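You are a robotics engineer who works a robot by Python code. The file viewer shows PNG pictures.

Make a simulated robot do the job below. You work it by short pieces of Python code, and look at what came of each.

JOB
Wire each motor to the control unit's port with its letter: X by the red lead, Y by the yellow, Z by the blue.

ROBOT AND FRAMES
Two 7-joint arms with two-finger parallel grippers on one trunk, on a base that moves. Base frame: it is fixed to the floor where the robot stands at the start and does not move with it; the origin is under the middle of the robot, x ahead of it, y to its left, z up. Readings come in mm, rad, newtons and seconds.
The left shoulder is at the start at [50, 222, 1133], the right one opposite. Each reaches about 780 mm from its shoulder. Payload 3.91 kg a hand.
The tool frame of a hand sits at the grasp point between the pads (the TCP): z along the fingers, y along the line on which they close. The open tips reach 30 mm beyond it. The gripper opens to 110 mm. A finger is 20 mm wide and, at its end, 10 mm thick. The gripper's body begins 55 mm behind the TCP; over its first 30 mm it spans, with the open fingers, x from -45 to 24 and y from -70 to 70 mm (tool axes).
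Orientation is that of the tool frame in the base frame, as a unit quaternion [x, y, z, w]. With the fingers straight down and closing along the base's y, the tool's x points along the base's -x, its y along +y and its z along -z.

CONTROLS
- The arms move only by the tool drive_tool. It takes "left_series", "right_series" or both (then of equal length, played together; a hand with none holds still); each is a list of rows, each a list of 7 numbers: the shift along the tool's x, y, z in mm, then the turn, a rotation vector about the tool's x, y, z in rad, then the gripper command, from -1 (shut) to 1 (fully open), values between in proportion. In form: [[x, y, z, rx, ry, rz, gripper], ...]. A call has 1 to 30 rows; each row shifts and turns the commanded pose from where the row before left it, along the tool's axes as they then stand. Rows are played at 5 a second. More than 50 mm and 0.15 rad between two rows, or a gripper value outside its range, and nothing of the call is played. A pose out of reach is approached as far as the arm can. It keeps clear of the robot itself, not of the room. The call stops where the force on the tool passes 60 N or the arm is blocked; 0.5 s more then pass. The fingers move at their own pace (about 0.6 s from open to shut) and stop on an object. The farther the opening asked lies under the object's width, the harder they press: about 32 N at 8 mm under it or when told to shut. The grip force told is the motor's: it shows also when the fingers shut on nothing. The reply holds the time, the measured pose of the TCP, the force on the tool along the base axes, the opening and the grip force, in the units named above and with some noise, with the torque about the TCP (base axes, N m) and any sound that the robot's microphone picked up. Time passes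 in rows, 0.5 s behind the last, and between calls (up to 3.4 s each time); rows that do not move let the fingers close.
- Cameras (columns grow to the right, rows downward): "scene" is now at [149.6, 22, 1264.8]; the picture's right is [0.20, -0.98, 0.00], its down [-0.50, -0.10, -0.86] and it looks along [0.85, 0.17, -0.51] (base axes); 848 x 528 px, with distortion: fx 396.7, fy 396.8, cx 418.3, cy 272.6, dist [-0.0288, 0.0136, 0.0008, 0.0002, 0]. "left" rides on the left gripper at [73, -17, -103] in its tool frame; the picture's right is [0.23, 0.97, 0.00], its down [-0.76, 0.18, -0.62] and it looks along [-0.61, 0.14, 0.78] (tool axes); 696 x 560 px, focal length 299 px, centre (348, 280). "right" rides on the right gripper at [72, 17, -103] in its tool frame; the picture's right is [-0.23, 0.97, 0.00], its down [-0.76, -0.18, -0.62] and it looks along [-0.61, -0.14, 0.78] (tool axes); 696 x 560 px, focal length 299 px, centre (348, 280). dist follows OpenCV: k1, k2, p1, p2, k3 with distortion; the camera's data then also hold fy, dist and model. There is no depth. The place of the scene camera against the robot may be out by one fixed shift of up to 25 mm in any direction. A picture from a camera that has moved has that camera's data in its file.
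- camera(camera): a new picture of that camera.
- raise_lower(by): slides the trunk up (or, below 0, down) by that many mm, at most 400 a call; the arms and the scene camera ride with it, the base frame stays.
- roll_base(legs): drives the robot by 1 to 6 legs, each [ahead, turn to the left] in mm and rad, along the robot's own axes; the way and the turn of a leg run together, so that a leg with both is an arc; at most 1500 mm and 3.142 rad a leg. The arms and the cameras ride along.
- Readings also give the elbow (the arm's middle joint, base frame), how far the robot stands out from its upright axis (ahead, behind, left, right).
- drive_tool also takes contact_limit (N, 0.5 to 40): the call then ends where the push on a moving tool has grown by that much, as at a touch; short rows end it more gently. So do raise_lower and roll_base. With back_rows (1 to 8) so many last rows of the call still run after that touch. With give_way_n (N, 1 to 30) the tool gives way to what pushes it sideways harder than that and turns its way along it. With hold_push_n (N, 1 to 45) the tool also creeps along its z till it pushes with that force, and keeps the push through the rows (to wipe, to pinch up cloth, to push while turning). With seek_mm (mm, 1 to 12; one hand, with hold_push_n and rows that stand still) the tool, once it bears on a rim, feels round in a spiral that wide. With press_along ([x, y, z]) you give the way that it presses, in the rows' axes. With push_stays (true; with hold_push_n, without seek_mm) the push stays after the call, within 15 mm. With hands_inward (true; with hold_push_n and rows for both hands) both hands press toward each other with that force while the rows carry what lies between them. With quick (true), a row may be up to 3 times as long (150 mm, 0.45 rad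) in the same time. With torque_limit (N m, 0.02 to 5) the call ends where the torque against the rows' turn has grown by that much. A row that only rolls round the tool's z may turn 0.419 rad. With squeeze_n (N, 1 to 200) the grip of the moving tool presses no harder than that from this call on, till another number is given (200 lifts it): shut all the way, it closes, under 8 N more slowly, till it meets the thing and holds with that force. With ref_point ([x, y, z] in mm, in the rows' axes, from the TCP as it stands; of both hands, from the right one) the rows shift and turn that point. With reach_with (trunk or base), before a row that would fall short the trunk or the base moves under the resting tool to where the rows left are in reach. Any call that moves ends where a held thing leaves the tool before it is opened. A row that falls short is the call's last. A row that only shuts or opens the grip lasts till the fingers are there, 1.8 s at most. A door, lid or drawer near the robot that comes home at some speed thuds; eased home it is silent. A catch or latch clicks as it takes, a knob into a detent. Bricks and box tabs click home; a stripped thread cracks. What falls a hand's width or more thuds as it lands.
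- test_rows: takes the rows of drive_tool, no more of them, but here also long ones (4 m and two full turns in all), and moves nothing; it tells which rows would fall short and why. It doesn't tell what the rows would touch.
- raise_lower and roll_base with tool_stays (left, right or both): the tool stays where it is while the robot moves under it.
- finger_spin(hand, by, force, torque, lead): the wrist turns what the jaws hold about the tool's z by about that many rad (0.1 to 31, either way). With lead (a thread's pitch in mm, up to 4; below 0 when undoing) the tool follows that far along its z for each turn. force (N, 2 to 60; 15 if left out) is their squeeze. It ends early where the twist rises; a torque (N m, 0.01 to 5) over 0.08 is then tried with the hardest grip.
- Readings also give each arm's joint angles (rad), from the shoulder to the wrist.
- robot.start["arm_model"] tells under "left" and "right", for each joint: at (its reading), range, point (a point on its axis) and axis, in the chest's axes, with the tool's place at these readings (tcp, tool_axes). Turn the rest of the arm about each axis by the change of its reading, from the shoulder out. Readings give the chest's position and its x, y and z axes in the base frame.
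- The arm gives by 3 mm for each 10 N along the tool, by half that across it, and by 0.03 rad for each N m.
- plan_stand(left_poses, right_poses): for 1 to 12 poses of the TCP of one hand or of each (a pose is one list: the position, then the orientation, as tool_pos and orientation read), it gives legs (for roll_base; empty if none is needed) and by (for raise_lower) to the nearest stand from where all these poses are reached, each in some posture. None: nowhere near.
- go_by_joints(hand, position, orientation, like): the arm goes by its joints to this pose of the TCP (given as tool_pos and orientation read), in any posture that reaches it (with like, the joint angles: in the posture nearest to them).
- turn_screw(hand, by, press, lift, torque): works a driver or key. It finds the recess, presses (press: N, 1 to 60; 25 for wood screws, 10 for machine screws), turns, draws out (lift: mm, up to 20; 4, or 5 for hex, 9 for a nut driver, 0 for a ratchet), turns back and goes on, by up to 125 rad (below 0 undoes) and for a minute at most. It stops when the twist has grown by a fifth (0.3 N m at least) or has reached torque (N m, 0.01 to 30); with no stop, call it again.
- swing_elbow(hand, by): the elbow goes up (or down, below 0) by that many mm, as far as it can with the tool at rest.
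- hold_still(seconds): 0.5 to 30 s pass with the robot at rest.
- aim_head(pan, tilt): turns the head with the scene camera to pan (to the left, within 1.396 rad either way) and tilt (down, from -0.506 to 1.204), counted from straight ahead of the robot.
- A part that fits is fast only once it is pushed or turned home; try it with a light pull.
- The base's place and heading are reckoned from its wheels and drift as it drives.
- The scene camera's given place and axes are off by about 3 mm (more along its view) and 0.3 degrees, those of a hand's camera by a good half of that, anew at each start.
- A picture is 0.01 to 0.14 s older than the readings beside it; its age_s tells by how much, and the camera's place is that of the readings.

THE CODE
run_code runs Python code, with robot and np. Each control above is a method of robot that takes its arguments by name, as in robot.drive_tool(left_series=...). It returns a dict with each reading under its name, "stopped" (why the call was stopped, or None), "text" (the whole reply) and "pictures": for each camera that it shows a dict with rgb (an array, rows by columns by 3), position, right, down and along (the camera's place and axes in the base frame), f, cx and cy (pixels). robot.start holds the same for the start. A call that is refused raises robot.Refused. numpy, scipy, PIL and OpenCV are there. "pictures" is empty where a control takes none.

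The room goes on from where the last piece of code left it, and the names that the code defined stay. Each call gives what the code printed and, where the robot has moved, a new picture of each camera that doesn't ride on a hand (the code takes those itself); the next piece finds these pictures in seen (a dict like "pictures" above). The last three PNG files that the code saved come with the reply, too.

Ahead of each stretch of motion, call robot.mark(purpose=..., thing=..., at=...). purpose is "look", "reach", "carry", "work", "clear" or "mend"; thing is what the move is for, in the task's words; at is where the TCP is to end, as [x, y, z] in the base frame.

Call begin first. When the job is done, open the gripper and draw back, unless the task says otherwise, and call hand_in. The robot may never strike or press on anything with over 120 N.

Request:
begin()

```text
The code runs in /workdir/runs/start0.
clock: 0.0
left_tool_pos: [332.8, 279.2, 1186.2]
left_orientation: [0.0, 1.0, 0.0, 0.0]
left_wrist_force: [-0.6, -0.5, 0.8]
left_torque: [0.0, 0.0, -0.03]
left_gripper_width: 110.0
left_grip_force: 0.1
left_joint angles: [-0.126, 2.311, 0.586, 1.881, 2.389, -1.651, 0.623]
left_elbow: [93.4, 434.9, 1336.6]
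right_tool_pos: [400.3, -41.1, 1184.2]
right_orientation: [0.0, 1.0, 0.0, 0.001]
right_wrist_force: [0.2, -0.8, -0.4]
right_torque: [0.01, 0.02, -0.01]
right_gripper_width: 110.0
right_grip_force: 0.0
right_joint angles: [1.946, 0.281, -1.251, 1.461, -1.223, 2.011, -1.824]
right_elbow: [318.6, -291.6, 1246.0]
trunk travel left (down, up): [-375.0, 107.0]
robot x, y, heading: [0.4, 0.2, -0.003]
stands out: [446.0, 293.0, 510.0, 355.0]
chest position: [0.5, 0.4, 1133.0]
chest axes: [[1.0, 0.0, 0.0], [0.0, 1.0, 0.0], [0.0, 0.0, 1.0]]
head pan, tilt: [0.197, 0.531]
at 0 s; pictures: scene
```

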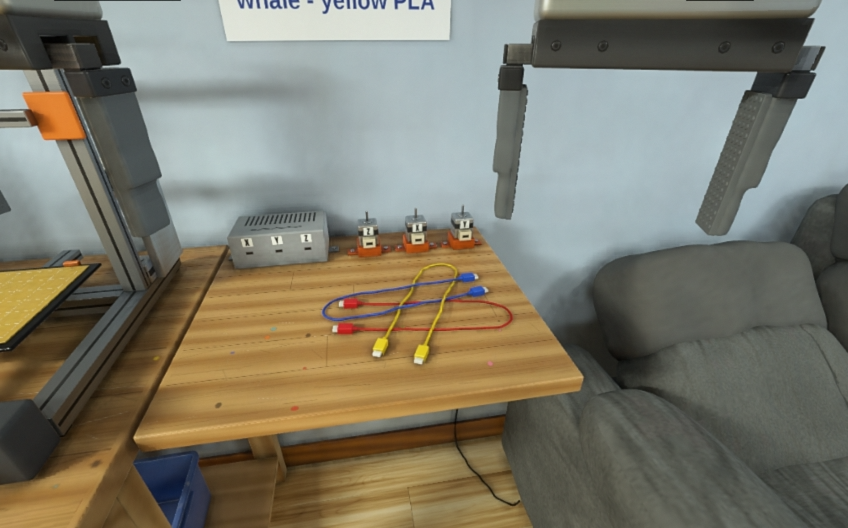

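```python
import cv2, os
from PIL import Image
print(robot.start.keys())
print(robot.start['arm_model'])
for k,v in robot.start['pictures'].items(): print(k,{a:b for a,b in v.items() if a!='rgb'})
def save(im,name): Image.fromarray(im).save(name)
def crop(im,x0,y0,x1,y1,s,name):
    c=cv2.resize(im[y0:y1,x0:x1],None,fx=s,fy=s,interpolation=cv2.INTER_CUBIC); save(c,name)
r=robot.camera(camera='scene'); print(r.keys())
S0=r['pictures']['scene']
crop(S0['rgb'],210,190,530,380,4,'s0.png')
L0=robot.camera(camera='left')['pictures']['left']; R0=robot.camera(camera='right')['pictures']['right']
save(L0['rgb'],'l0.png'); save(R0['rgb'],'r0.png')
for v in (L0,R0): print({a:b for a,b in v.items() if a!='rgb'})
```

```text
dict_keys(['stopped', 'text', 'clock', 'left_tool_pos', 'left_orientation', 'left_wrist_force', 'left_torque', 'left_gripper_width', 'left_grip_force', 'left_joint angles', 'left_elbow', 'right_tool_pos', 'right_orientation', 'right_wrist_force', 'right_torque', 'right_gripper_width', 'right_grip_force', 'right_joint angles', 'right_elbow', 'trunk travel left (down, up)', 'robot x, y, heading', 'stands out', 'chest position', 'chest axes', 'head pan, tilt', 'pictures', 'arm_model'])
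{'left': {'at': [-0.12636, 2.31012, 0.58591, 1.88216, 2.38953, -1.65161, 0.62256], 'range': [[-1.15192, 2.96706], [-0.40143, 2.56563], [-2.56563, 2.56563], [0.03491, 2.51327], [-2.86234, 2.86234], [-2.00713, 2.00713], [-3.00197, 3.00197]], 'point': [[50.0, 157.8, 0.0], [50.0, 222.2, 0.0], [57.6, 288.2, 59.7], [92.8, 434.7, 204.9], [174.5, 392.9, 226.9], [333.1, 279.2, 242.8], [333.1, 279.2, 187.8]], 'axis': [[0.0, -1.0, 0.0], [0.992, 0.0, -0.1261], [-0.0849, -0.739, -0.6684], [0.4709, 0.5614, -0.6805], [-0.8098, 0.581, -0.081], [-0.5829, -0.8125, -0.0004], [-0.0006, -0.0001, 1.0]], 'slides': [False, False, False, False, False, False, False], 'tcp': [333.2, 279.2, 52.8], 'tool_axes': [[-1.0, -0.0002, -0.0006], [-0.0002, 1.0, 0.0001], [0.0006, 0.0001, -1.0]]}, 'right': {'at': [1.94691, 0.2817, -1.2507, 1.46171, -1.2233, 2.00992, -1.82387], 'range': [[-1.15192, 2.96706], [-0.40143, 2.56563], [-2.56563, 2.56563], [0.03491, 2.51327], [-2.86234, 2.86234], [-2.00713, 2.00713], [-3.00197, 3.00197]], 'point': [[50.0, -157.8, 0.0], [50.0, -222.2, 0.0], [129.8, -247.1, 31.5], [318.5, -286.7, 112.8], [356.8, -213.5, 158.2], [401.2, -41.9, 241.5], [401.2, -41.9, 186.5]], 'axis': [[0.0, -1.0, 0.0], [0.3673, 0.0, -0.9301], [0.8935, -0.2779, 0.3528], [-0.43, -0.3022, 0.8508], [0.2264, 0.8761, 0.4256], [-0.9682, 0.2502, -0.0001], [0.0003, 0.0005, -1.0]], 'slides': [False, False, False, False, False, False, False], 'tcp': [401.2, -41.8, 51.5], 'tool_axes': [[-1.0, -0.0001, -0.0003], [-0.0001, 1.0, 0.0005], [0.0003, 0.0005, -1.0]]}}
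scene {'position': array([ 149.6,   22. , 1264.8]), 'right': array([ 0.1963, -0.9805,  0.    ]), 'down': array([-0.4968, -0.0995, -0.8622]), 'along': array([ 0.8454,  0.1692, -0.5066]), 'f': 396.7, 'cx': 418.3, 'cy': 272.6, 'fy': 396.8, 'dist': array([-0.0288,  0.0136,  0.0008,  0.0002,  0.    ]), 'model': 'radial', 'age_s': 0.05}
right {'position': array([ 328. ,  -24.4, 1287.8]), 'right': array([ 2.271e-01,  9.739e-01, -3.000e-04]), 'down': array([ 0.7613, -0.1774,  0.6235]), 'along': array([ 0.6072, -0.1419, -0.7818]), 'f': 299.3, 'cx': 348.0, 'cy': 280.0, 'age_s': 0.022}
left {'position': array([ 259.3,  262.3, 1288.7]), 'right': array([-2.287e-01,  9.735e-01,  2.000e-04]), 'down': array([0.7616, 0.1788, 0.623 ]), 'along': array([ 0.6064,  0.1425, -0.7823]), 'f': 299.3, 'cx': 348.0, 'cy': 280.0, 'age_s': 0.051}
dict_keys(['stopped', 'text', 'taken', 'pictures'])
{'position': array([ 259.3,  262.3, 1288.7]), 'right': array([-2.287e-01,  9.735e-01,  2.000e-04]), 'down': array([0.7616, 0.1788, 0.623 ]), 'along': array([ 0.6064,  0.1425, -0.7823]), 'f': 299.3, 'cx': 348.0, 'cy': 280.0, 'age_s': 0.051}
{'position': array([ 328. ,  -24.4, 1287.8]), 'right': array([ 2.271e-01,  9.739e-01, -3.000e-04]), 'down': array([ 0.7613, -0.1774,  0.6235]), 'along': array([ 0.6072, -0.1419, -0.7818]), 'f': 299.3, 'cx': 348.0, 'cy': 280.0, 'age_s': 0.022}
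at 0 s; pictures: s0.png, l0.png, r0.png
```

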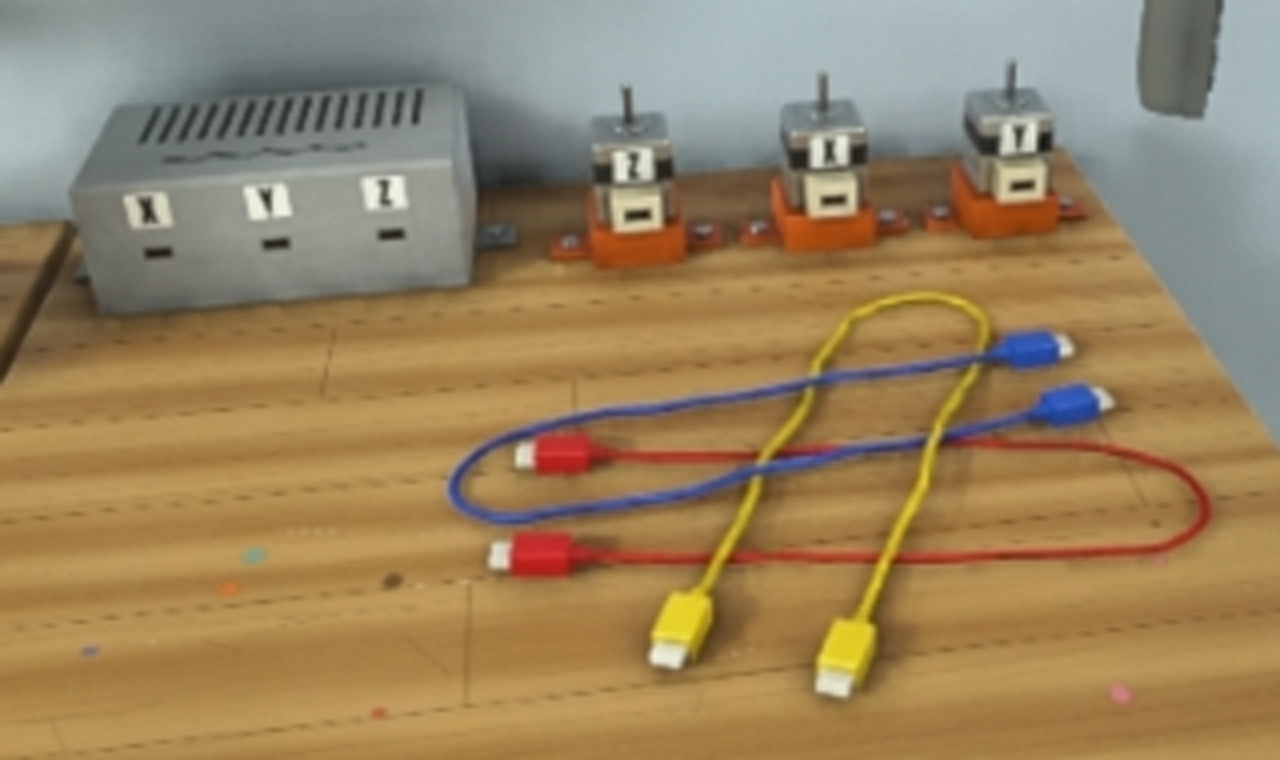

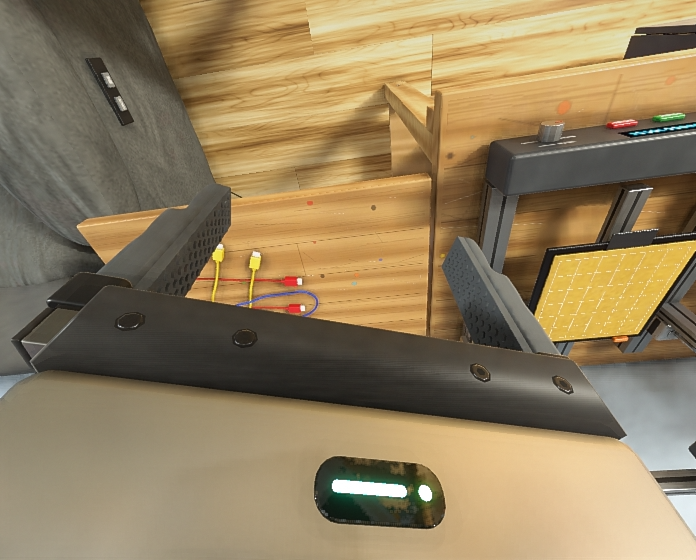

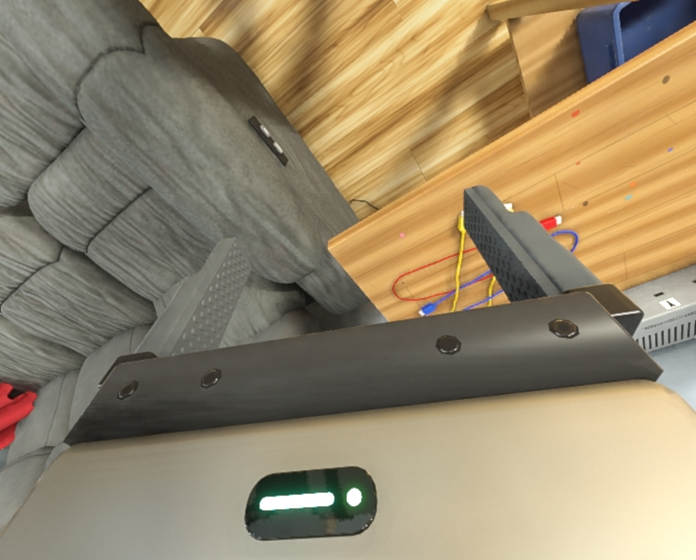

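```python
from scipy.spatial.transform import Rotation as Rot
np.set_printoptions(precision=2,suppress=True,linewidth=160)
def ray(c,uv):
    uv=np.array(uv,float)
    fy=c.get('fy',c['f'])
    if 'dist' in c and c['dist'] is not None:
        K=np.array([[c['f'],0,c['cx']],[0,fy,c['cy']],[0,0,1]])
        x,y=cv2.undistortPoints(uv.reshape(1,1,2),K,np.array(c['dist'],float)).ravel()
    else: x,y=(uv[0]-c['cx'])/c['f'],(uv[1]-c['cy'])/fy
    d=x*np.array(c['right'])+y*np.array(c['down'])+np.array(c['along'])
    return np.array(c['position'],float),d/np.linalg.norm(d)
def proj(c,P):
    P=np.array(P,float)-c['position']
    x,y,z=P@c['right'],P@c['down'],P@c['along']
    x=x/z;y=y/z
    if 'dist' in c and c['dist'] is not None:
        k1,k2,p1,p2,k3=c['dist']; r2=x*x+y*y; k=1+k1*r2+k2*r2*r2
        x,y=x*k+2*p1*x*y+p2*(r2+2*x*x), y*k+p1*(r2+2*y*y)+2*p2*x*y
    return np.stack([c['cx']+c['f']*x,c['cy']+c.get('fy',c['f'])*y],-1)
def tri(*obs):
    A=np.zeros((3,3));b=np.zeros(3);rs=[]
    for c,uv in obs:
        o,d=ray(c,uv);M=np.eye(3)-np.outer(d,d);A+=M;b+=M@o;rs.append((o,M))
    P=np.linalg.solve(A,b)
    return P,np.array([np.linalg.norm(M@(P-o)) for o,M in rs])
def onz(c,uv,z):
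    o,d=ray(c,uv);return o+d*(z-o[2])/d[2]
def onplane(c,uv,p,n):
    o,d=ray(c,uv);return o+d*((np.array(p)-o)@n)/(d@np.array(n))
print(tri((S0,(294.5,408)),(L0,(310,203)),(R0,(576,114))))
print(tri((L0,(310,203)),(R0,(576,114))))
print(tri((S0,(218.5,405.5)),(L0,(373.5,207.5)),(R0,(666,79))))
print(tri((L0,(373.5,207.5)),(R0,(666,79))))
print(tri((S0,(583,377)),(L0,(78,222)),(R0,(328,243))))
crop(L0['rgb'],170,180,400,330,5,'l0.png'); crop(R0['rgb'],370,170,696,370,4,'r0.png')
crop(S0['rgb'],220,195,490,275,6,'s0.png')
```

```text
(array([466.75, 249.73, 848.  ]), array([2.13, 1.79, 1.86]))
(array([467.67, 249.73, 844.31]), array([1.07, 1.07]))
(array([450.48, 349.01, 848.23]), array([3.14, 1.31, 2.64]))
(array([451.94, 349.34, 843.82]), array([0.74, 0.74]))
(array([ 586.41, -120.09,  850.52]), array([10.07,  6.69,  4.36]))
at 0 s; pictures: l0.png, r0.png, s0.png
```

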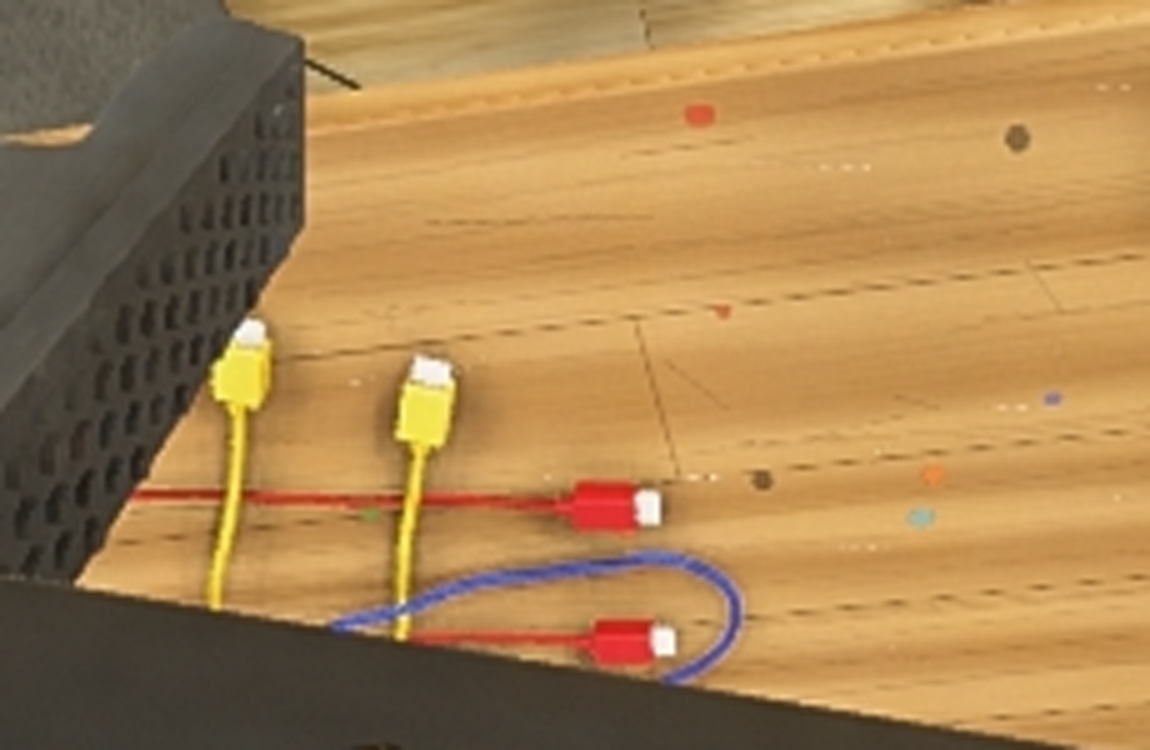

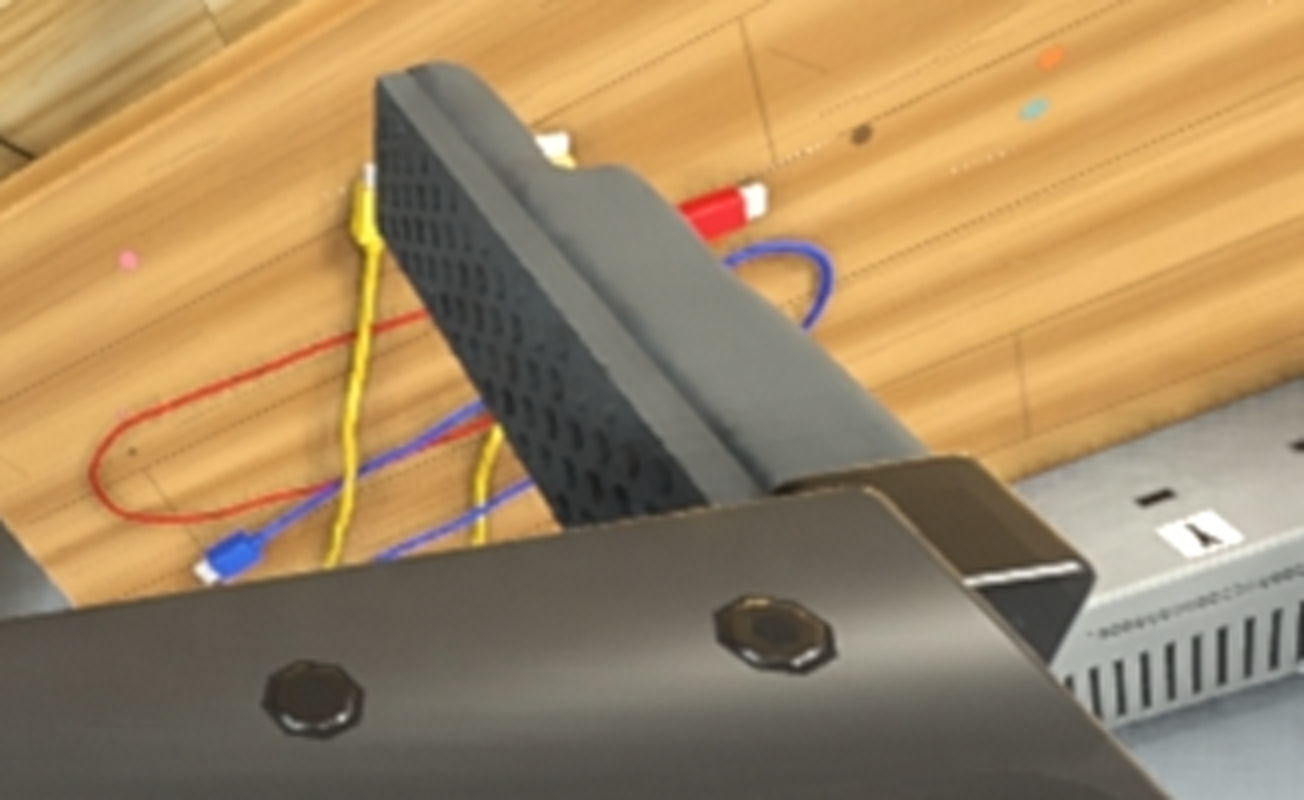

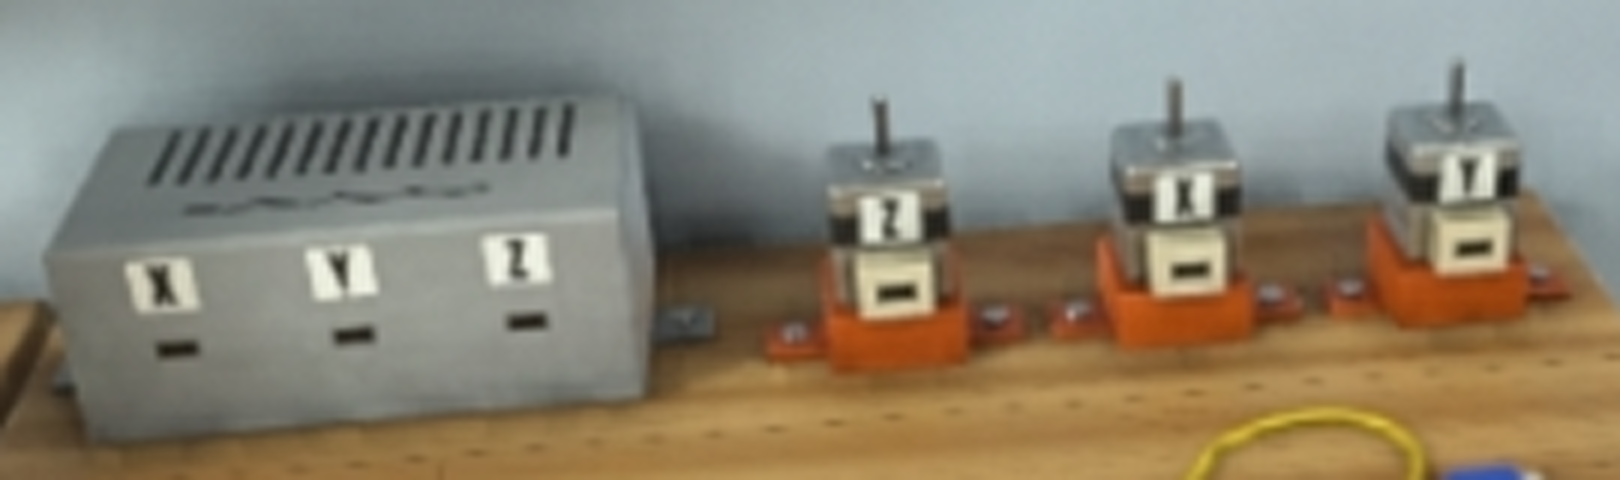

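```python
def pic(cam,n=1):
    ps=[robot.camera(camera=cam)['pictures'][cam] for i in range(n)]
    p=dict(ps[-1]); p['rgb']=np.mean([q['rgb'].astype(float) for q in ps],0).round().astype(np.uint8); return p
S0=pic('scene',6); L0=pic('left',4); R0=pic('right',4)
def uc(uv,x0,y0,s): return ((uv[0]+.5)/s-.5+x0,(uv[1]+.5)/s-.5+y0)
l=lambda u,v:uc((u,v),170,180,5); r_=lambda u,v:uc((u,v),370,170,4); s_=lambda u,v:uc((u,v),210,190,4)
marks=[(s_(392,581),l(763,480),r_(861,133)),(s_(229,589),l(933,474),r_(1050,57)),(s_(253,556),l(921,517),r_(1034,109)),((294.5,408),(309.6,202.6),(576,114)),((218.5,405.5),(373,207),(666,79))]
Ps=[]
for s,a,b in marks:
    P,e=tri((L0,a),(R0,b)); print(P,e, proj(S0,P)-s); Ps.append(P)
print(onz(R0,r_(128,260),845), onz(S0,s_(1121,693),845))
for z in (845,):
  for n,uv in dict(redA=(565,453),redA_tip=(517,455),redB=(542,555),redB_tip=(491,556),yelA=(682,620),yelA_tip=(666,664),yelB=(848,645),yelB_tip=(833,692),bluA=(1030,348),bluA_tip=(1073,347),bluB=(1070,405),bluB_tip=(1112,400)).items():
    print(n,onz(S0,s_(*uv),z+5))
  for n,uv in dict(boxL=(100,313),boxR=(470,285),mZl=(595,267),mZr=(685,263),mXl=(785,252),mXr=(872,247),mYl=(972,238),mYr=(1057,232),tabfarR=(1060,150)).items():
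    print(n,onz(S0,s_(*uv),z))
  for uv in [(136,438),(583,377),(228,247)]: print(onz(S0,uv,z))
crop(S0['rgb'],310,250,525,375,7,'s0.png')
```

```text
[606.5  293.94 842.54] [0.46 0.46] [2.35 5.14]
[589.35 355.69 842.54] [0.67 0.67] [3.3  4.93]
[610.25 356.21 843.16] [0.78 0.78] [3.31 4.8 ]
[467.1  249.1  845.11] [1.38 1.38] [2.   2.61]
[451.25 348.23 844.89] [1.13 1.13] [3.76 2.45]
[597.04   5.66 845.  ] [607.97   3.67 845.  ]
redA [710.53 259.98 850.  ]
redA_tip [704.68 280.95 850.  ]
redB [637.93 244.17 850.  ]
redB_tip [633.08 264.8  850.  ]
yelA [610.07 175.59 850.  ]
yelA_tip [584.47 174.56 850.  ]
yelB [608.65 108.63 850.  ]
yelB_tip [582.11 109.21 850.  ]
bluA [845.47  60.21 850.  ]
bluA_tip [850.76  38.86 850.  ]
bluB [796.22  36.54 850.  ]
bluB_tip [804.62  17.01 850.  ]
boxL [792.69 552.62 845.  ]
boxR [860.78 369.23 845.  ]
mZl [894.31 308.38 845.  ]
mZr [908.8  260.08 845.  ]
mXl [932.91 207.73 845.  ]
mXr [948.77 160.09 845.  ]
mYl [971.39 105.14 845.  ]
mYr [988.89  57.28 845.  ]
tabfarR [1107.62   64.49  845.  ]
[388.03 424.48 845.  ]
[ 604.51 -130.27  845.  ]
[879.29 626.92 845.  ]
at 0 s; pictures: s0.png
```

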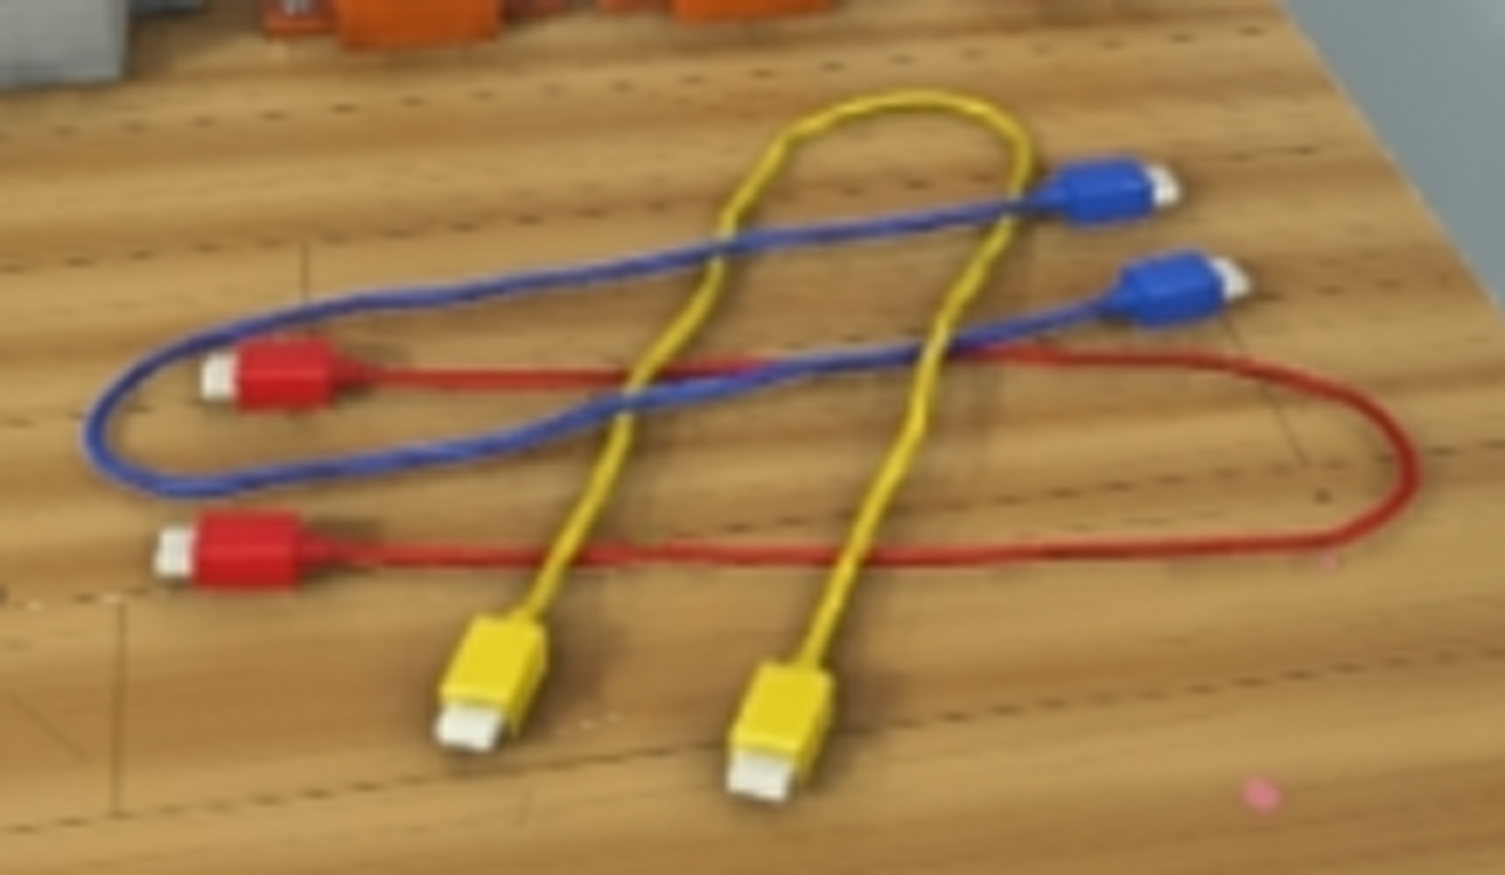

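```python
TH=np.radians(21.0)
U=np.array([np.cos(TH),np.sin(TH),0]);V=np.array([-np.sin(TH),np.cos(TH),0]);Z=np.array([0,0,1.])
def uv_(P): P=np.array(P,float); return np.array([P@U,P@V,P[2]])
def W(u,v,z): return u*U+v*V+z*Z
def topdown(c,z,u0,u1,v0,v1,s,grid=100):
    us=np.arange(u1,u0,-1/s); vs=np.arange(v1,v0,-1/s)
    P=us[:,None,None]*U+vs[None,:,None]*V+z*Z
    px=proj(c,P).astype(np.float32)
    d=(P-c['position']); zz=d@c['along']
    bad=(zz<0.45*np.linalg.norm(d,axis=-1)); px[bad]=-1
    im=cv2.remap(c['rgb'],px[...,0],px[...,1],cv2.INTER_CUBIC)
    if grid:
        for u in np.arange(np.ceil(u0/grid)*grid,u1,grid):
            y=int(round((u1-u)*s)); im[y:y+1]=im[y:y+1]//2; cv2.putText(im,str(int(u)),(2,y-2),0,.4,(255,255,255),1)
        for v in np.arange(np.ceil(v0/grid)*grid,v1,grid):
            x=int(round((v1-v)*s)); im[:,x:x+1]=im[:,x:x+1]//2; cv2.putText(im,str(int(v)),(x+2,12),0,.4,(255,255,255),1)
    return im
save(np.hstack([topdown(c,0,-200,1200,-700,700,.42,200) for c in (S0,L0,R0)]),'a.png')
save(np.hstack([topdown(c,845,200,1150,-400,700,.55,100) for c in (S0,L0,R0)]),'b.png')
crop(S0['rgb'],0,0,330,528,2,'c.png')
def quat(R): return Rot.from_matrix(R).as_quat()
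def toolR(yaw,tilt=0.):
    # yaw: heading (base) toward which the tool's -x points; tilt: fingers lean forward
    return Rot.from_euler('z',yaw).as_matrix()@Rot.from_euler('y',-tilt).as_matrix()@np.diag([-1.,1,-1])
def pose(u,v,z,yawt,tilt=0): return list(W(u,v,z))+list(quat(toolR(TH+np.radians(yawt),np.radians(tilt))))
Lp=[pose(915,v,908,0) for v in (195,134,73)]
Rp=[pose(910,v,908,0) for v in (-57,-165,-275)]
for a,b in ((Lp,Rp),(None,Lp+Rp),(Lp+Rp,None)):
    kw={}
    if a: kw['left_poses']=a
    if b: kw['right_poses']=b
    r=robot.plan_stand(**kw); print(r['text'])
```

```text
legs: [[0.0, 0.197], [382.4, 0.0], [0.0, 0.326]]
by: -200.0
legs: [[0.0, 0.244], [309.2, 0.0], [0.0, 1.326]]
by: 0.0
legs: [[300.0, 0.0], [0.0, -0.524]]
by: 0.0
at 0 s; pictures: scene, a.png, b.png, c.png
```

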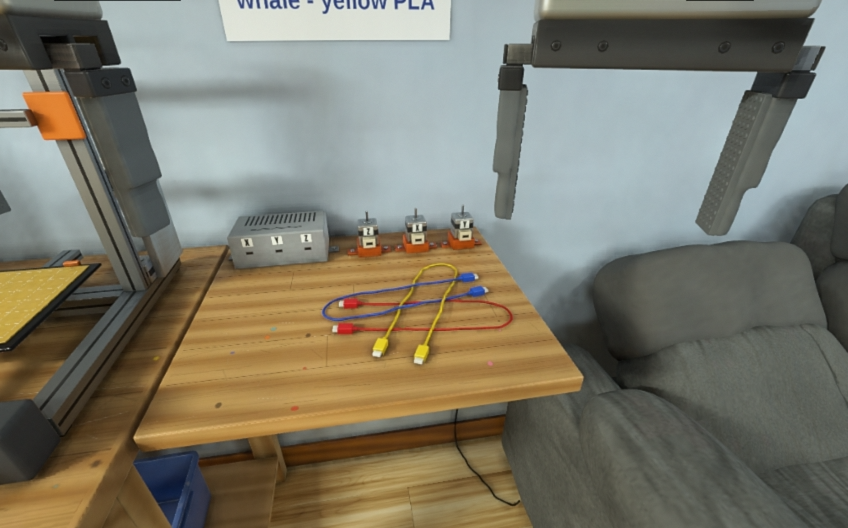

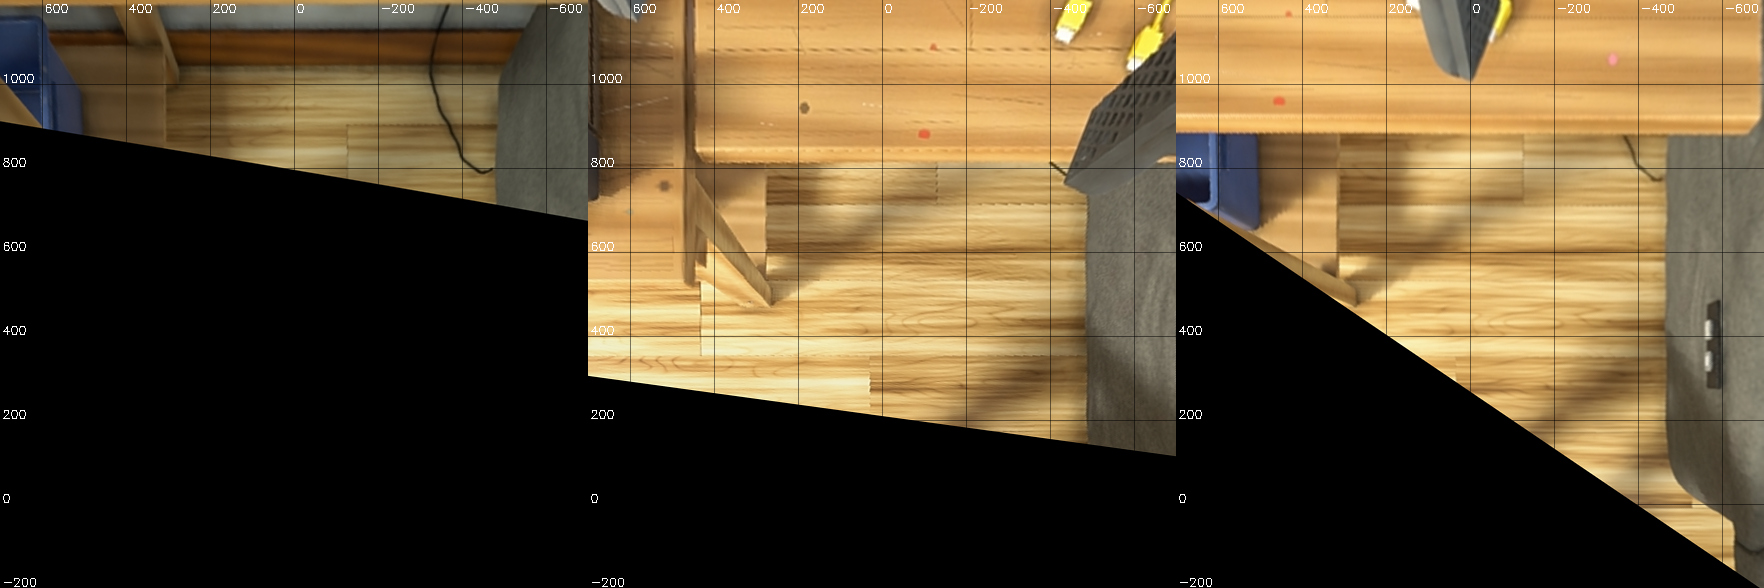

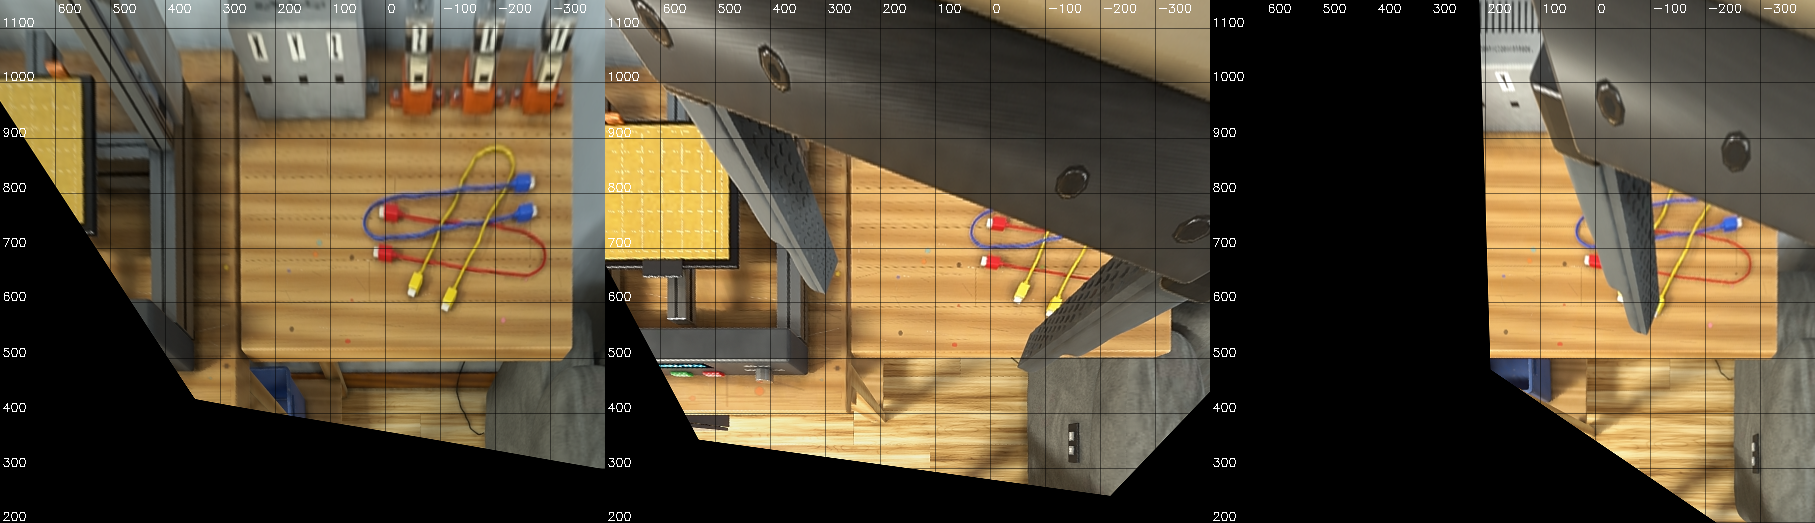

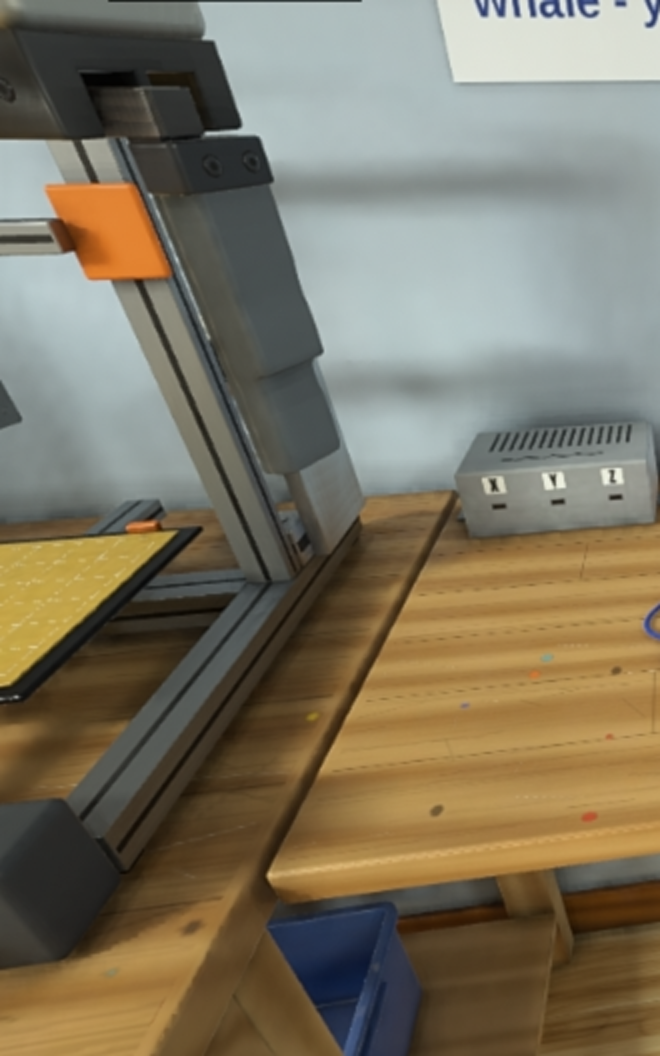

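```python
AM=robot.start['arm_model']
def fk(q,hand='left'):
    m=AM[hand];R=np.eye(3);t=np.zeros(3);pts=[]
    for i in range(7):
        p=np.array(m['point'][i]);a=np.array(m['axis'][i]);a=a/np.linalg.norm(a)
        pts.append(R@p+t)
        Ri=Rot.from_rotvec(a*(q[i]-m['at'][i])).as_matrix()
        t=t+R@(p-Ri@p);R=R@Ri
    return R@np.array(m['tcp'])+t, R@np.array(m['tool_axes']).T, np.array(pts)
ST=dict(robot.start)
def cur(hand='left'):
    return np.array(ST[hand+'_tool_pos'],float),Rot.from_quat(ST[hand+'_orientation']).as_matrix()
def rows_from(p,R,wps):
    rows=[]
    for p2,R2,g in wps:
        rows.append([float(x) for x in list(R.T@(p2-p))+list(Rot.from_matrix(R.T@R2).as_rotvec())+[g]]);p,R=p2,R2
    return rows
p,R=cur()
for y in (0,100,200):
    wps=[(np.array([350.,y,850]),toolR(-0.8),1)]+[(np.array([x,y,850.]),toolR(-0.8),1) for x in range(330,0,-20)]
    print(y,robot.test_rows(left_series=rows_from(p,R,wps))['text'])
```

```text
0 left hand would fall short: row 1, 2, 3, 4, 5, 6, 7, 8, 9, 10, 11, 12, 13, 14, 15, 16, 17, 18 (row 1: joint 1, 2 at its end (1 is at the shoulder); short by 150.0 mm and 0.262 rad; no clear posture reaches the last pose from here; it does with the base 200.0 mm ahead and 0.0 to the left; with reach_with the robot looks for a place from which the rows are in reach)
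100 left hand would fall short: row 1, 2, 3, 4, 5, 6, 7, 8, 9, 10, 11, 12, 13, 14, 15, 16, 17, 18 (row 1: joint 1, 2 at its end (1 is at the shoulder); short by 53.0 mm and 0.122 rad; no clear posture reaches the last pose from here; it does with the base 200.0 mm ahead and 0.0 to the left; with reach_with the robot looks for a place from which the rows are in reach)
200 left hand would fall short: row 7, 8, 9, 10, 11, 12, 13, 14, 15, 16, 17, 18 (row 7: joint 4 at its end (1 is at the shoulder); short by 16.0 mm and 0.0 rad; no clear posture reaches the last pose from here; it does with the base 100.0 mm ahead and 0.0 to the left and the trunk moved by -300.0; with reach_with the robot looks for a place from which the rows are in reach)
at 0 s; pictures: scene
```

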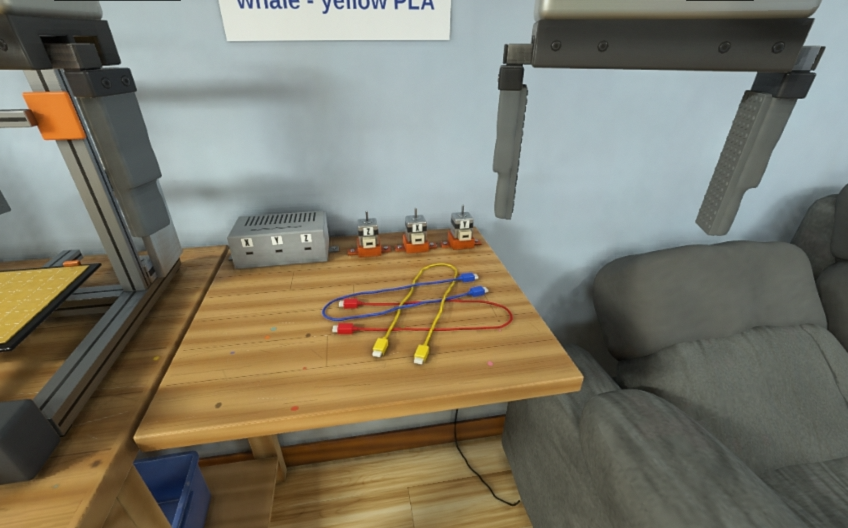

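```python
from scipy.optimize import least_squares
def Rt(yawt,tilt): return toolR(TH+np.radians(yawt),np.radians(tilt))
def tcp_for(u,v,z,yawt,tilt):  # fingertip centre at (u,v,z)
    R=Rt(yawt,tilt); return W(u,v,z)-30*R[:,2],R
def to_chest(p,R,stand):
    u,v,h,dz=stand; Rb=Rot.from_euler('z',TH+np.radians(h)).as_matrix()
    return Rb.T@(p-W(u,v,1133+dz)),Rb.T@R
def ik(p,R,q0,hand='left',w=3.):
    rg=np.array(AM[hand]['range']);mid=rg.mean(1);hw=(rg[:,1]-rg[:,0])/2
    def f(q):
        pp,RR,_=fk(q,hand)
        return np.r_[pp-p,200*Rot.from_matrix(RR@R.T).as_rotvec(),w*((q-mid)/hw)**3,1.0*(q-q0)]
    s=least_squares(f,np.clip(q0,rg[:,0]+1e-3,rg[:,1]-1e-3),bounds=(rg[:,0],rg[:,1]),max_nfev=60)
    return s.x,np.linalg.norm(s.fun[:6]),np.min(np.minimum(s.x-rg[:,0],rg[:,1]-s.x))
T=22
K=dict(bluA=(800,-240,850,-91),bluB=(745,-245,850,-91),yelA=(622,-52,850,-199),yelB=(598,-112,850,-203),redA=(745,-8,850,84),redB=(673,0,850,84),
 cX=(922,195,883,0),cY=(922,134,883,0),cZ=(922,73,883,0),mZ=(918,-57,883,0),mX=(918,-165,883,0),mY=(918,-275,883,0))
def seqtest(names,stand,hand,T=T):
    p,R=cur(hand); wps=[]; 
    c0=np.array([0.5,0.4,1133])
    yprev=stand[2]; prev=None; idx=[]
    for n in names:
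        u,v,z,y=K[n]
        if prev is not None:
            m=int(np.ceil(abs(y-prev[3])/80))
            for k in range(1,m):
                a=np.array(prev)+(np.array(K[n])-np.array(prev))*k/m; a[2]+=40
                pp,RR=to_chest(*tcp_for(*a,T),stand); wps.append((pp+c0,RR,1)); idx.append('->'+n)
        pp,RR=to_chest(*tcp_for(u,v,z,y,T),stand); wps.append((pp+c0,RR,1)); idx.append(n); prev=K[n]
    t=robot.test_rows(**{hand+'_series':rows_from(p,R,wps)})['text']
    return idx,t
for dz in (0,-100,-200):
    for names in (['bluA','cZ','yelB','cY'],['cY','redB','cX']):
        print(dz,*seqtest(names,(300,-60,0,dz),'left'))
    for names in (['bluB','mZ','yelA','mY'],['mY','redA','mX']):
        print(dz,*seqtest(names,(300,-60,0,dz),'right'))
```

```text
0 ['bluA', '->cZ', 'cZ', '->yelB', '->yelB', 'yelB', '->cY', '->cY', 'cY'] left hand would fall short: row 1, 2, 3, 4, 5, 6, 7, 8, 9 (row 1: joint 1, 2 at its end (1 is at the shoulder); short by 298.0 mm and 0.855 rad; another posture of the arm reaches the last pose; with reach_with the robot looks for a place from which the rows are in reach)
0 ['cY', '->redB', 'redB', '->cX', 'cX'] left hand would fall short: row 1, 2, 3, 4, 5 (row 1: joint 1, 2 at its end (1 is at the shoulder); short by 59.0 mm and 0.052 rad; another posture of the arm reaches the last pose; with reach_with the robot looks for a place from which the rows are in reach)
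0 ['bluB', '->mZ', 'mZ', '->yelA', '->yelA', 'yelA', '->mY', '->mY', 'mY'] every row is in reach
0 ['mY', '->redA', 'redA', '->mX', 'mX'] right hand would fall short: row 3, 4 (row 3: joint 7 at its end (1 is at the shoulder); short by 93.0 mm and 0.419 rad; another posture of the arm reaches the last pose; with reach_with the robot looks for a place from which the rows are in reach)
-100 ['bluA', '->cZ', 'cZ', '->yelB', '->yelB', 'yelB', '->cY', '->cY', 'cY'] left hand would fall short: row 1, 2, 3, 4, 5, 6, 7, 8, 9 (row 1: joint 1, 2 at its end (1 is at the shoulder); short by 278.0 mm and 0.855 rad; another posture of the arm reaches the last pose; with reach_with the robot looks for a place from which the rows are in reach)
-100 ['cY', '->redB', 'redB', '->cX', 'cX'] left hand would fall short: row 1, 2, 3, 4 (row 1: joint 1, 2 at its end (1 is at the shoulder); short by 26.0 mm and 0.017 rad; another posture of the arm reaches the last pose; with reach_with the robot looks for a place from which the rows are in reach)
-100 ['bluB', '->mZ', 'mZ', '->yelA', '->yelA', 'yelA', '->mY', '->mY', 'mY'] every row is in reach
-100 ['mY', '->redA', 'redA', '->mX', 'mX'] right hand would fall short: row 3, 4 (row 3: joint 7 at its end (1 is at the shoulder); short by 100.0 mm and 0.454 rad; another posture of the arm reaches the last pose; with reach_with the robot looks for a place from which the rows are in reach)
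-200 ['bluA', '->cZ', 'cZ', '->yelB', '->yelB', 'yelB', '->cY', '->cY', 'cY'] left hand would fall short: row 1, 2, 3, 4, 5, 6, 7, 8, 9 (row 1: joint 2 at its end (1 is at the shoulder); short by 273.0 mm and 0.908 rad; another posture of the arm reaches the last pose; with reach_with the robot looks for a place from which the rows are in reach)
-200 ['cY', '->redB', 'redB', '->cX', 'cX'] left hand would fall short: row 1, 2, 3, 4, 5 (row 1: joint 1, 2 at its end (1 is at the shoulder); short by 32.0 mm and 0.035 rad; another posture of the arm reaches the last pose; with reach_with the robot looks for a place from which the rows are in reach)
-200 ['bluB', '->mZ', 'mZ', '->yelA', '->yelA', 'yelA', '->mY', '->mY', 'mY'] every row is in reach
-200 ['mY', '->redA', 'redA', '->mX', 'mX'] right hand would fall short: row 3, 4 (row 3: joint 7 at its end (1 is at the shoulder); short by 111.0 mm and 0.506 rad; another posture of the arm reaches the last pose; with reach_with the robot looks for a place from which the rows are in reach)
at 0 s; pictures: scene
```

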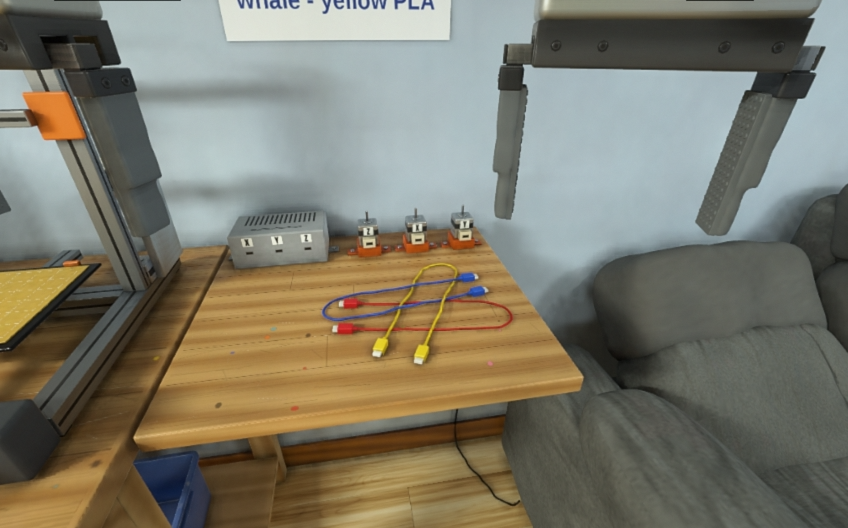

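```python
def fkf(q,hand):
    m=AM[hand];R=np.eye(3);t=np.zeros(3);pts=[];axs=[]
    for i in range(7):
        p=_P[hand][i];a=_A[hand][i];Kx=_K[hand][i];th=q[i]-m['at'][i]
        pts.append(R@p+t);axs.append(R@a)
        Ri=np.eye(3)+np.sin(th)*Kx+(1-np.cos(th))*Kx@Kx
        t=t+R@(p-Ri@p);R=R@Ri
    return R@np.array(m['tcp'])+t, R@np.array(m['tool_axes']).T, np.array(pts),np.array(axs)
_P={h:np.array(AM[h]['point']) for h in AM};_A={h:np.array(AM[h]['axis'])/np.linalg.norm(AM[h]['axis'],axis=1)[:,None] for h in AM}
_K={h:[np.array([[0,-a[2],a[1]],[a[2],0,-a[0]],[-a[1],a[0],0]]) for a in _A[h]] for h in AM}
RG=np.array(AM['left']['range'])
def ik2(p,R,q,hand,it=80):
    q=np.array(q,float)
    for k in range(it):
        pp,RR,pts,axs=fkf(q,hand)
        e=np.r_[(p-pp)/300,Rot.from_matrix(R@RR.T).as_rotvec()]
        J=np.vstack([np.cross(axs,pp-pts).T/300,axs.T])
        Ji=J.T@np.linalg.inv(J@J.T+1e-3*np.eye(6))
        g=np.exp(-(q-RG[:,0])/.2)-np.exp(-(RG[:,1]-q)/.2); g=g/(np.abs(g).max()+.05)
        n=np.linalg.svd(J)[2][-1]
        d=Ji@e+(0.12 if k<it*.6 else 0.03 if k<it-6 else 0)*n*(n@g)
        q=q+d*min(1,.3/np.abs(d).max())
    m=np.minimum(q-RG[:,0],RG[:,1]-q)
    return q,np.linalg.norm(e)*300,m.min(),m.argmin()+1,pts[3]
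qA=np.array([1.946,0.281,-1.251,1.461,-1.223,2.011,-1.824])
print(fkf(qA,'left')[:2],fkf(qA,'right')[:2])
qB=np.array([1.7,0.3,-1.4,1.2,1.7,-1.5,0.5]); print(fkf(qB,'left')[:2],fkf(qB,'right')[:2])
def report(stand,hand,q0,names,T=22,verbose=True):
    out=[]
    for n in names:
        q,e,m,j,el=ik2(*to_chest(*tcp_for(*K[n],T),stand),q0,hand)
        Rb=Rot.from_euler('z',TH+np.radians(stand[2])).as_matrix()
        out.append((n,m,j,e))
        if verbose: print('  ',n,q,'err %.0f margin %.2f j%d'%(e,m,j),uv_(Rb@el+W(stand[0],stand[1],1133+stand[3])).round())
    return out
for st in [(330,-107,-15,0),(330,-107,-15,100),(330,-107,-15,-100)]:
    print(st,'left'); report(st,'left',qB,K)
```

```text
(array([401.12,  41.73,  51.03]), array([[-1.,  0., -0.],
       [ 0.,  1.,  0.],
       [ 0.,  0., -1.]])) (array([401.19, -41.8 ,  51.11]), array([[-1., -0., -0.],
       [-0.,  1., -0.],
       [ 0., -0., -1.]]))
(array([545.47,  25.83, -70.6 ]), array([[-0.9 ,  0.42,  0.12],
       [ 0.38,  0.88, -0.29],
       [-0.23, -0.22, -0.95]])) (array([545.37, -25.83, -70.47]), array([[-0.9 , -0.42,  0.12],
       [-0.38,  0.88,  0.29],
       [-0.23,  0.22, -0.95]]))
(330, -107, -15, 0) left
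   bluA [ 1.38  0.41 -1.57  1.52  1.49 -1.12 -0.23] err 0 margin 0.81 j2 [ 728.  120. 1081.]
   bluB [ 1.38  0.42 -1.59  1.73  1.39 -1.11 -0.02] err 0 margin 0.79 j4 [ 728.  124. 1079.]
   yelA [ 1.58  0.69 -1.86  2.1   1.8  -1.41 -1.86] err 0 margin 0.41 j4 [ 715.  200. 1128.]
   yelB [ 1.58  0.44 -1.85  2.02  1.84 -1.38 -1.78] err 0 margin 0.50 j4 [ 732.  128. 1129.]
   redA [ 1.56  0.65 -1.82  1.95  1.42 -1.71  3.05] err 0 margin -0.04 j7 [ 718.  189. 1124.]
   redB [ 1.38  0.69 -1.68  2.21  1.37 -1.86  3.27] err 0 margin -0.27 j7 [ 710.  201. 1086.]
   cX [ 1.35  1.33 -1.46  1.69  1.27 -1.17  0.68] err 0 margin 0.82 j4 [ 595.  346. 1115.]
   cY [ 1.42  1.21 -1.53  1.74  1.21 -1.22  0.86] err 0 margin 0.77 j4 [ 625.  325. 1115.]
   cZ [ 1.48  1.06 -1.6   1.75  1.18 -1.26  1.02] err 0 margin 0.75 j6 [ 657.  294. 1117.]
   mZ [ 1.57  0.69 -1.72  1.63  1.19 -1.3   1.28] err 0 margin 0.71 j6 [ 714.  202. 1129.]
   mX [ 1.58  0.35 -1.73  1.37  1.23 -1.32  1.36] err 0 margin 0.69 j6 [ 734.  102. 1131.]
   mY [ 1.52 -0.05 -1.66  0.88  1.22 -1.34  1.26] err 0 margin 0.35 j2 [ 712.  -15. 1115.]
(330, -107, -15, 100) left
   bluA [ 1.14  0.35 -1.53  1.37  1.31 -1.02 -0.33] err 0 margin 0.76 j2 [ 709.  109. 1114.]
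   bluB [ 1.1   0.38 -1.55  1.58  1.18 -1.04 -0.12] err 0 margin 0.78 j2 [ 704.  118. 1105.]
   yelA [ 1.26  0.65 -1.84  1.94  1.54 -1.36 -1.91] err 0 margin 0.57 j4 [ 706.  193. 1152.]
   yelB [ 1.27  0.42 -1.86  1.86  1.56 -1.36 -1.84] err 0 margin 0.65 j6 [ 719.  126. 1145.]
   redA [ 1.03  0.62 -1.51  1.8   1.01 -1.8   2.92] err 0 margin 0.08 j7 [ 688.  190. 1105.]
   redB [ 0.79  0.65 -1.35  2.04  0.86 -1.97  3.04] err 0 margin -0.04 j7 [ 652.  206. 1060.]
   cX [ 1.06  1.24 -1.41  1.58  1.14 -0.95  0.73] err 0 margin 0.93 j4 [ 605.  335. 1180.]
   cY [ 1.11  1.13 -1.45  1.63  1.04 -1.03  0.9 ] err 0 margin 0.89 j4 [ 629.  313. 1171.]
   cZ [ 1.16  1.   -1.5   1.63  0.99 -1.1   1.05] err 0 margin 0.88 j4 [ 657.  283. 1164.]
   mZ [ 1.27  0.65 -1.61  1.52  0.96 -1.21  1.28] err 0 margin 0.80 j6 [ 708.  192. 1158.]
   mX [ 1.3   0.31 -1.64  1.25  0.99 -1.24  1.34] err 0 margin 0.71 j2 [ 723.   92. 1154.]
   mY [ 1.29 -0.12 -1.62  0.7   1.03 -1.2   1.22] err 0 margin 0.28 j2 [ 693.  -32. 1152.]
(330, -107, -15, -100) left
   bluA [ 1.64  0.42 -1.6   1.56  1.71 -1.2  -0.2 ] err 0 margin 0.81 j6 [ 732.  123. 1052.]
   bluB [ 1.66  0.43 -1.61  1.76  1.65 -1.17 -0.  ] err 0 margin 0.75 j4 [ 732.  126. 1057.]
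   yelA [ 1.89  0.7  -1.84  2.14  2.12 -1.49 -1.87] err 0 margin 0.37 j4 [ 704.  206. 1103.]
   yelB [ 1.86  0.46 -1.79  2.05  2.14 -1.45 -1.8 ] err 0 margin 0.46 j4 [ 722.  135. 1108.]
   redA [ 2.16  0.54 -2.19  1.99  1.87 -1.51  2.95] err 0 margin 0.05 j7 [ 690.  171. 1169.]
   redB [ 2.25  0.53 -2.2   2.25  1.93 -1.44  3.16] err 0 margin -0.16 j7 [ 677.  172. 1190.]
   cX [ 1.73  1.33 -1.58  1.69  1.4  -1.39  0.63] err 0 margin 0.61 j6 [ 597.  346. 1047.]
   cY [ 1.78  1.2  -1.66  1.74  1.39 -1.4   0.81] err 0 margin 0.61 j6 [ 624.  324. 1058.]
   cZ [ 1.82  1.05 -1.72  1.74  1.39 -1.39  0.96] err 0 margin 0.61 j6 [ 654.  294. 1071.]
   mZ [ 1.86  0.68 -1.79  1.63  1.43 -1.38  1.22] err 0 margin 0.63 j6 [ 707.  201. 1097.]
   mX [ 1.84  0.34 -1.8   1.36  1.47 -1.38  1.3 ] err 0 margin 0.63 j6 [ 726.  101. 1104.]
   mY [ 1.75 -0.06 -1.7   0.88  1.44 -1.43  1.21] err 0 margin 0.35 j2 [ 709.  -16. 1082.]
at 0 s; pictures: none, as the robot has not moved
```

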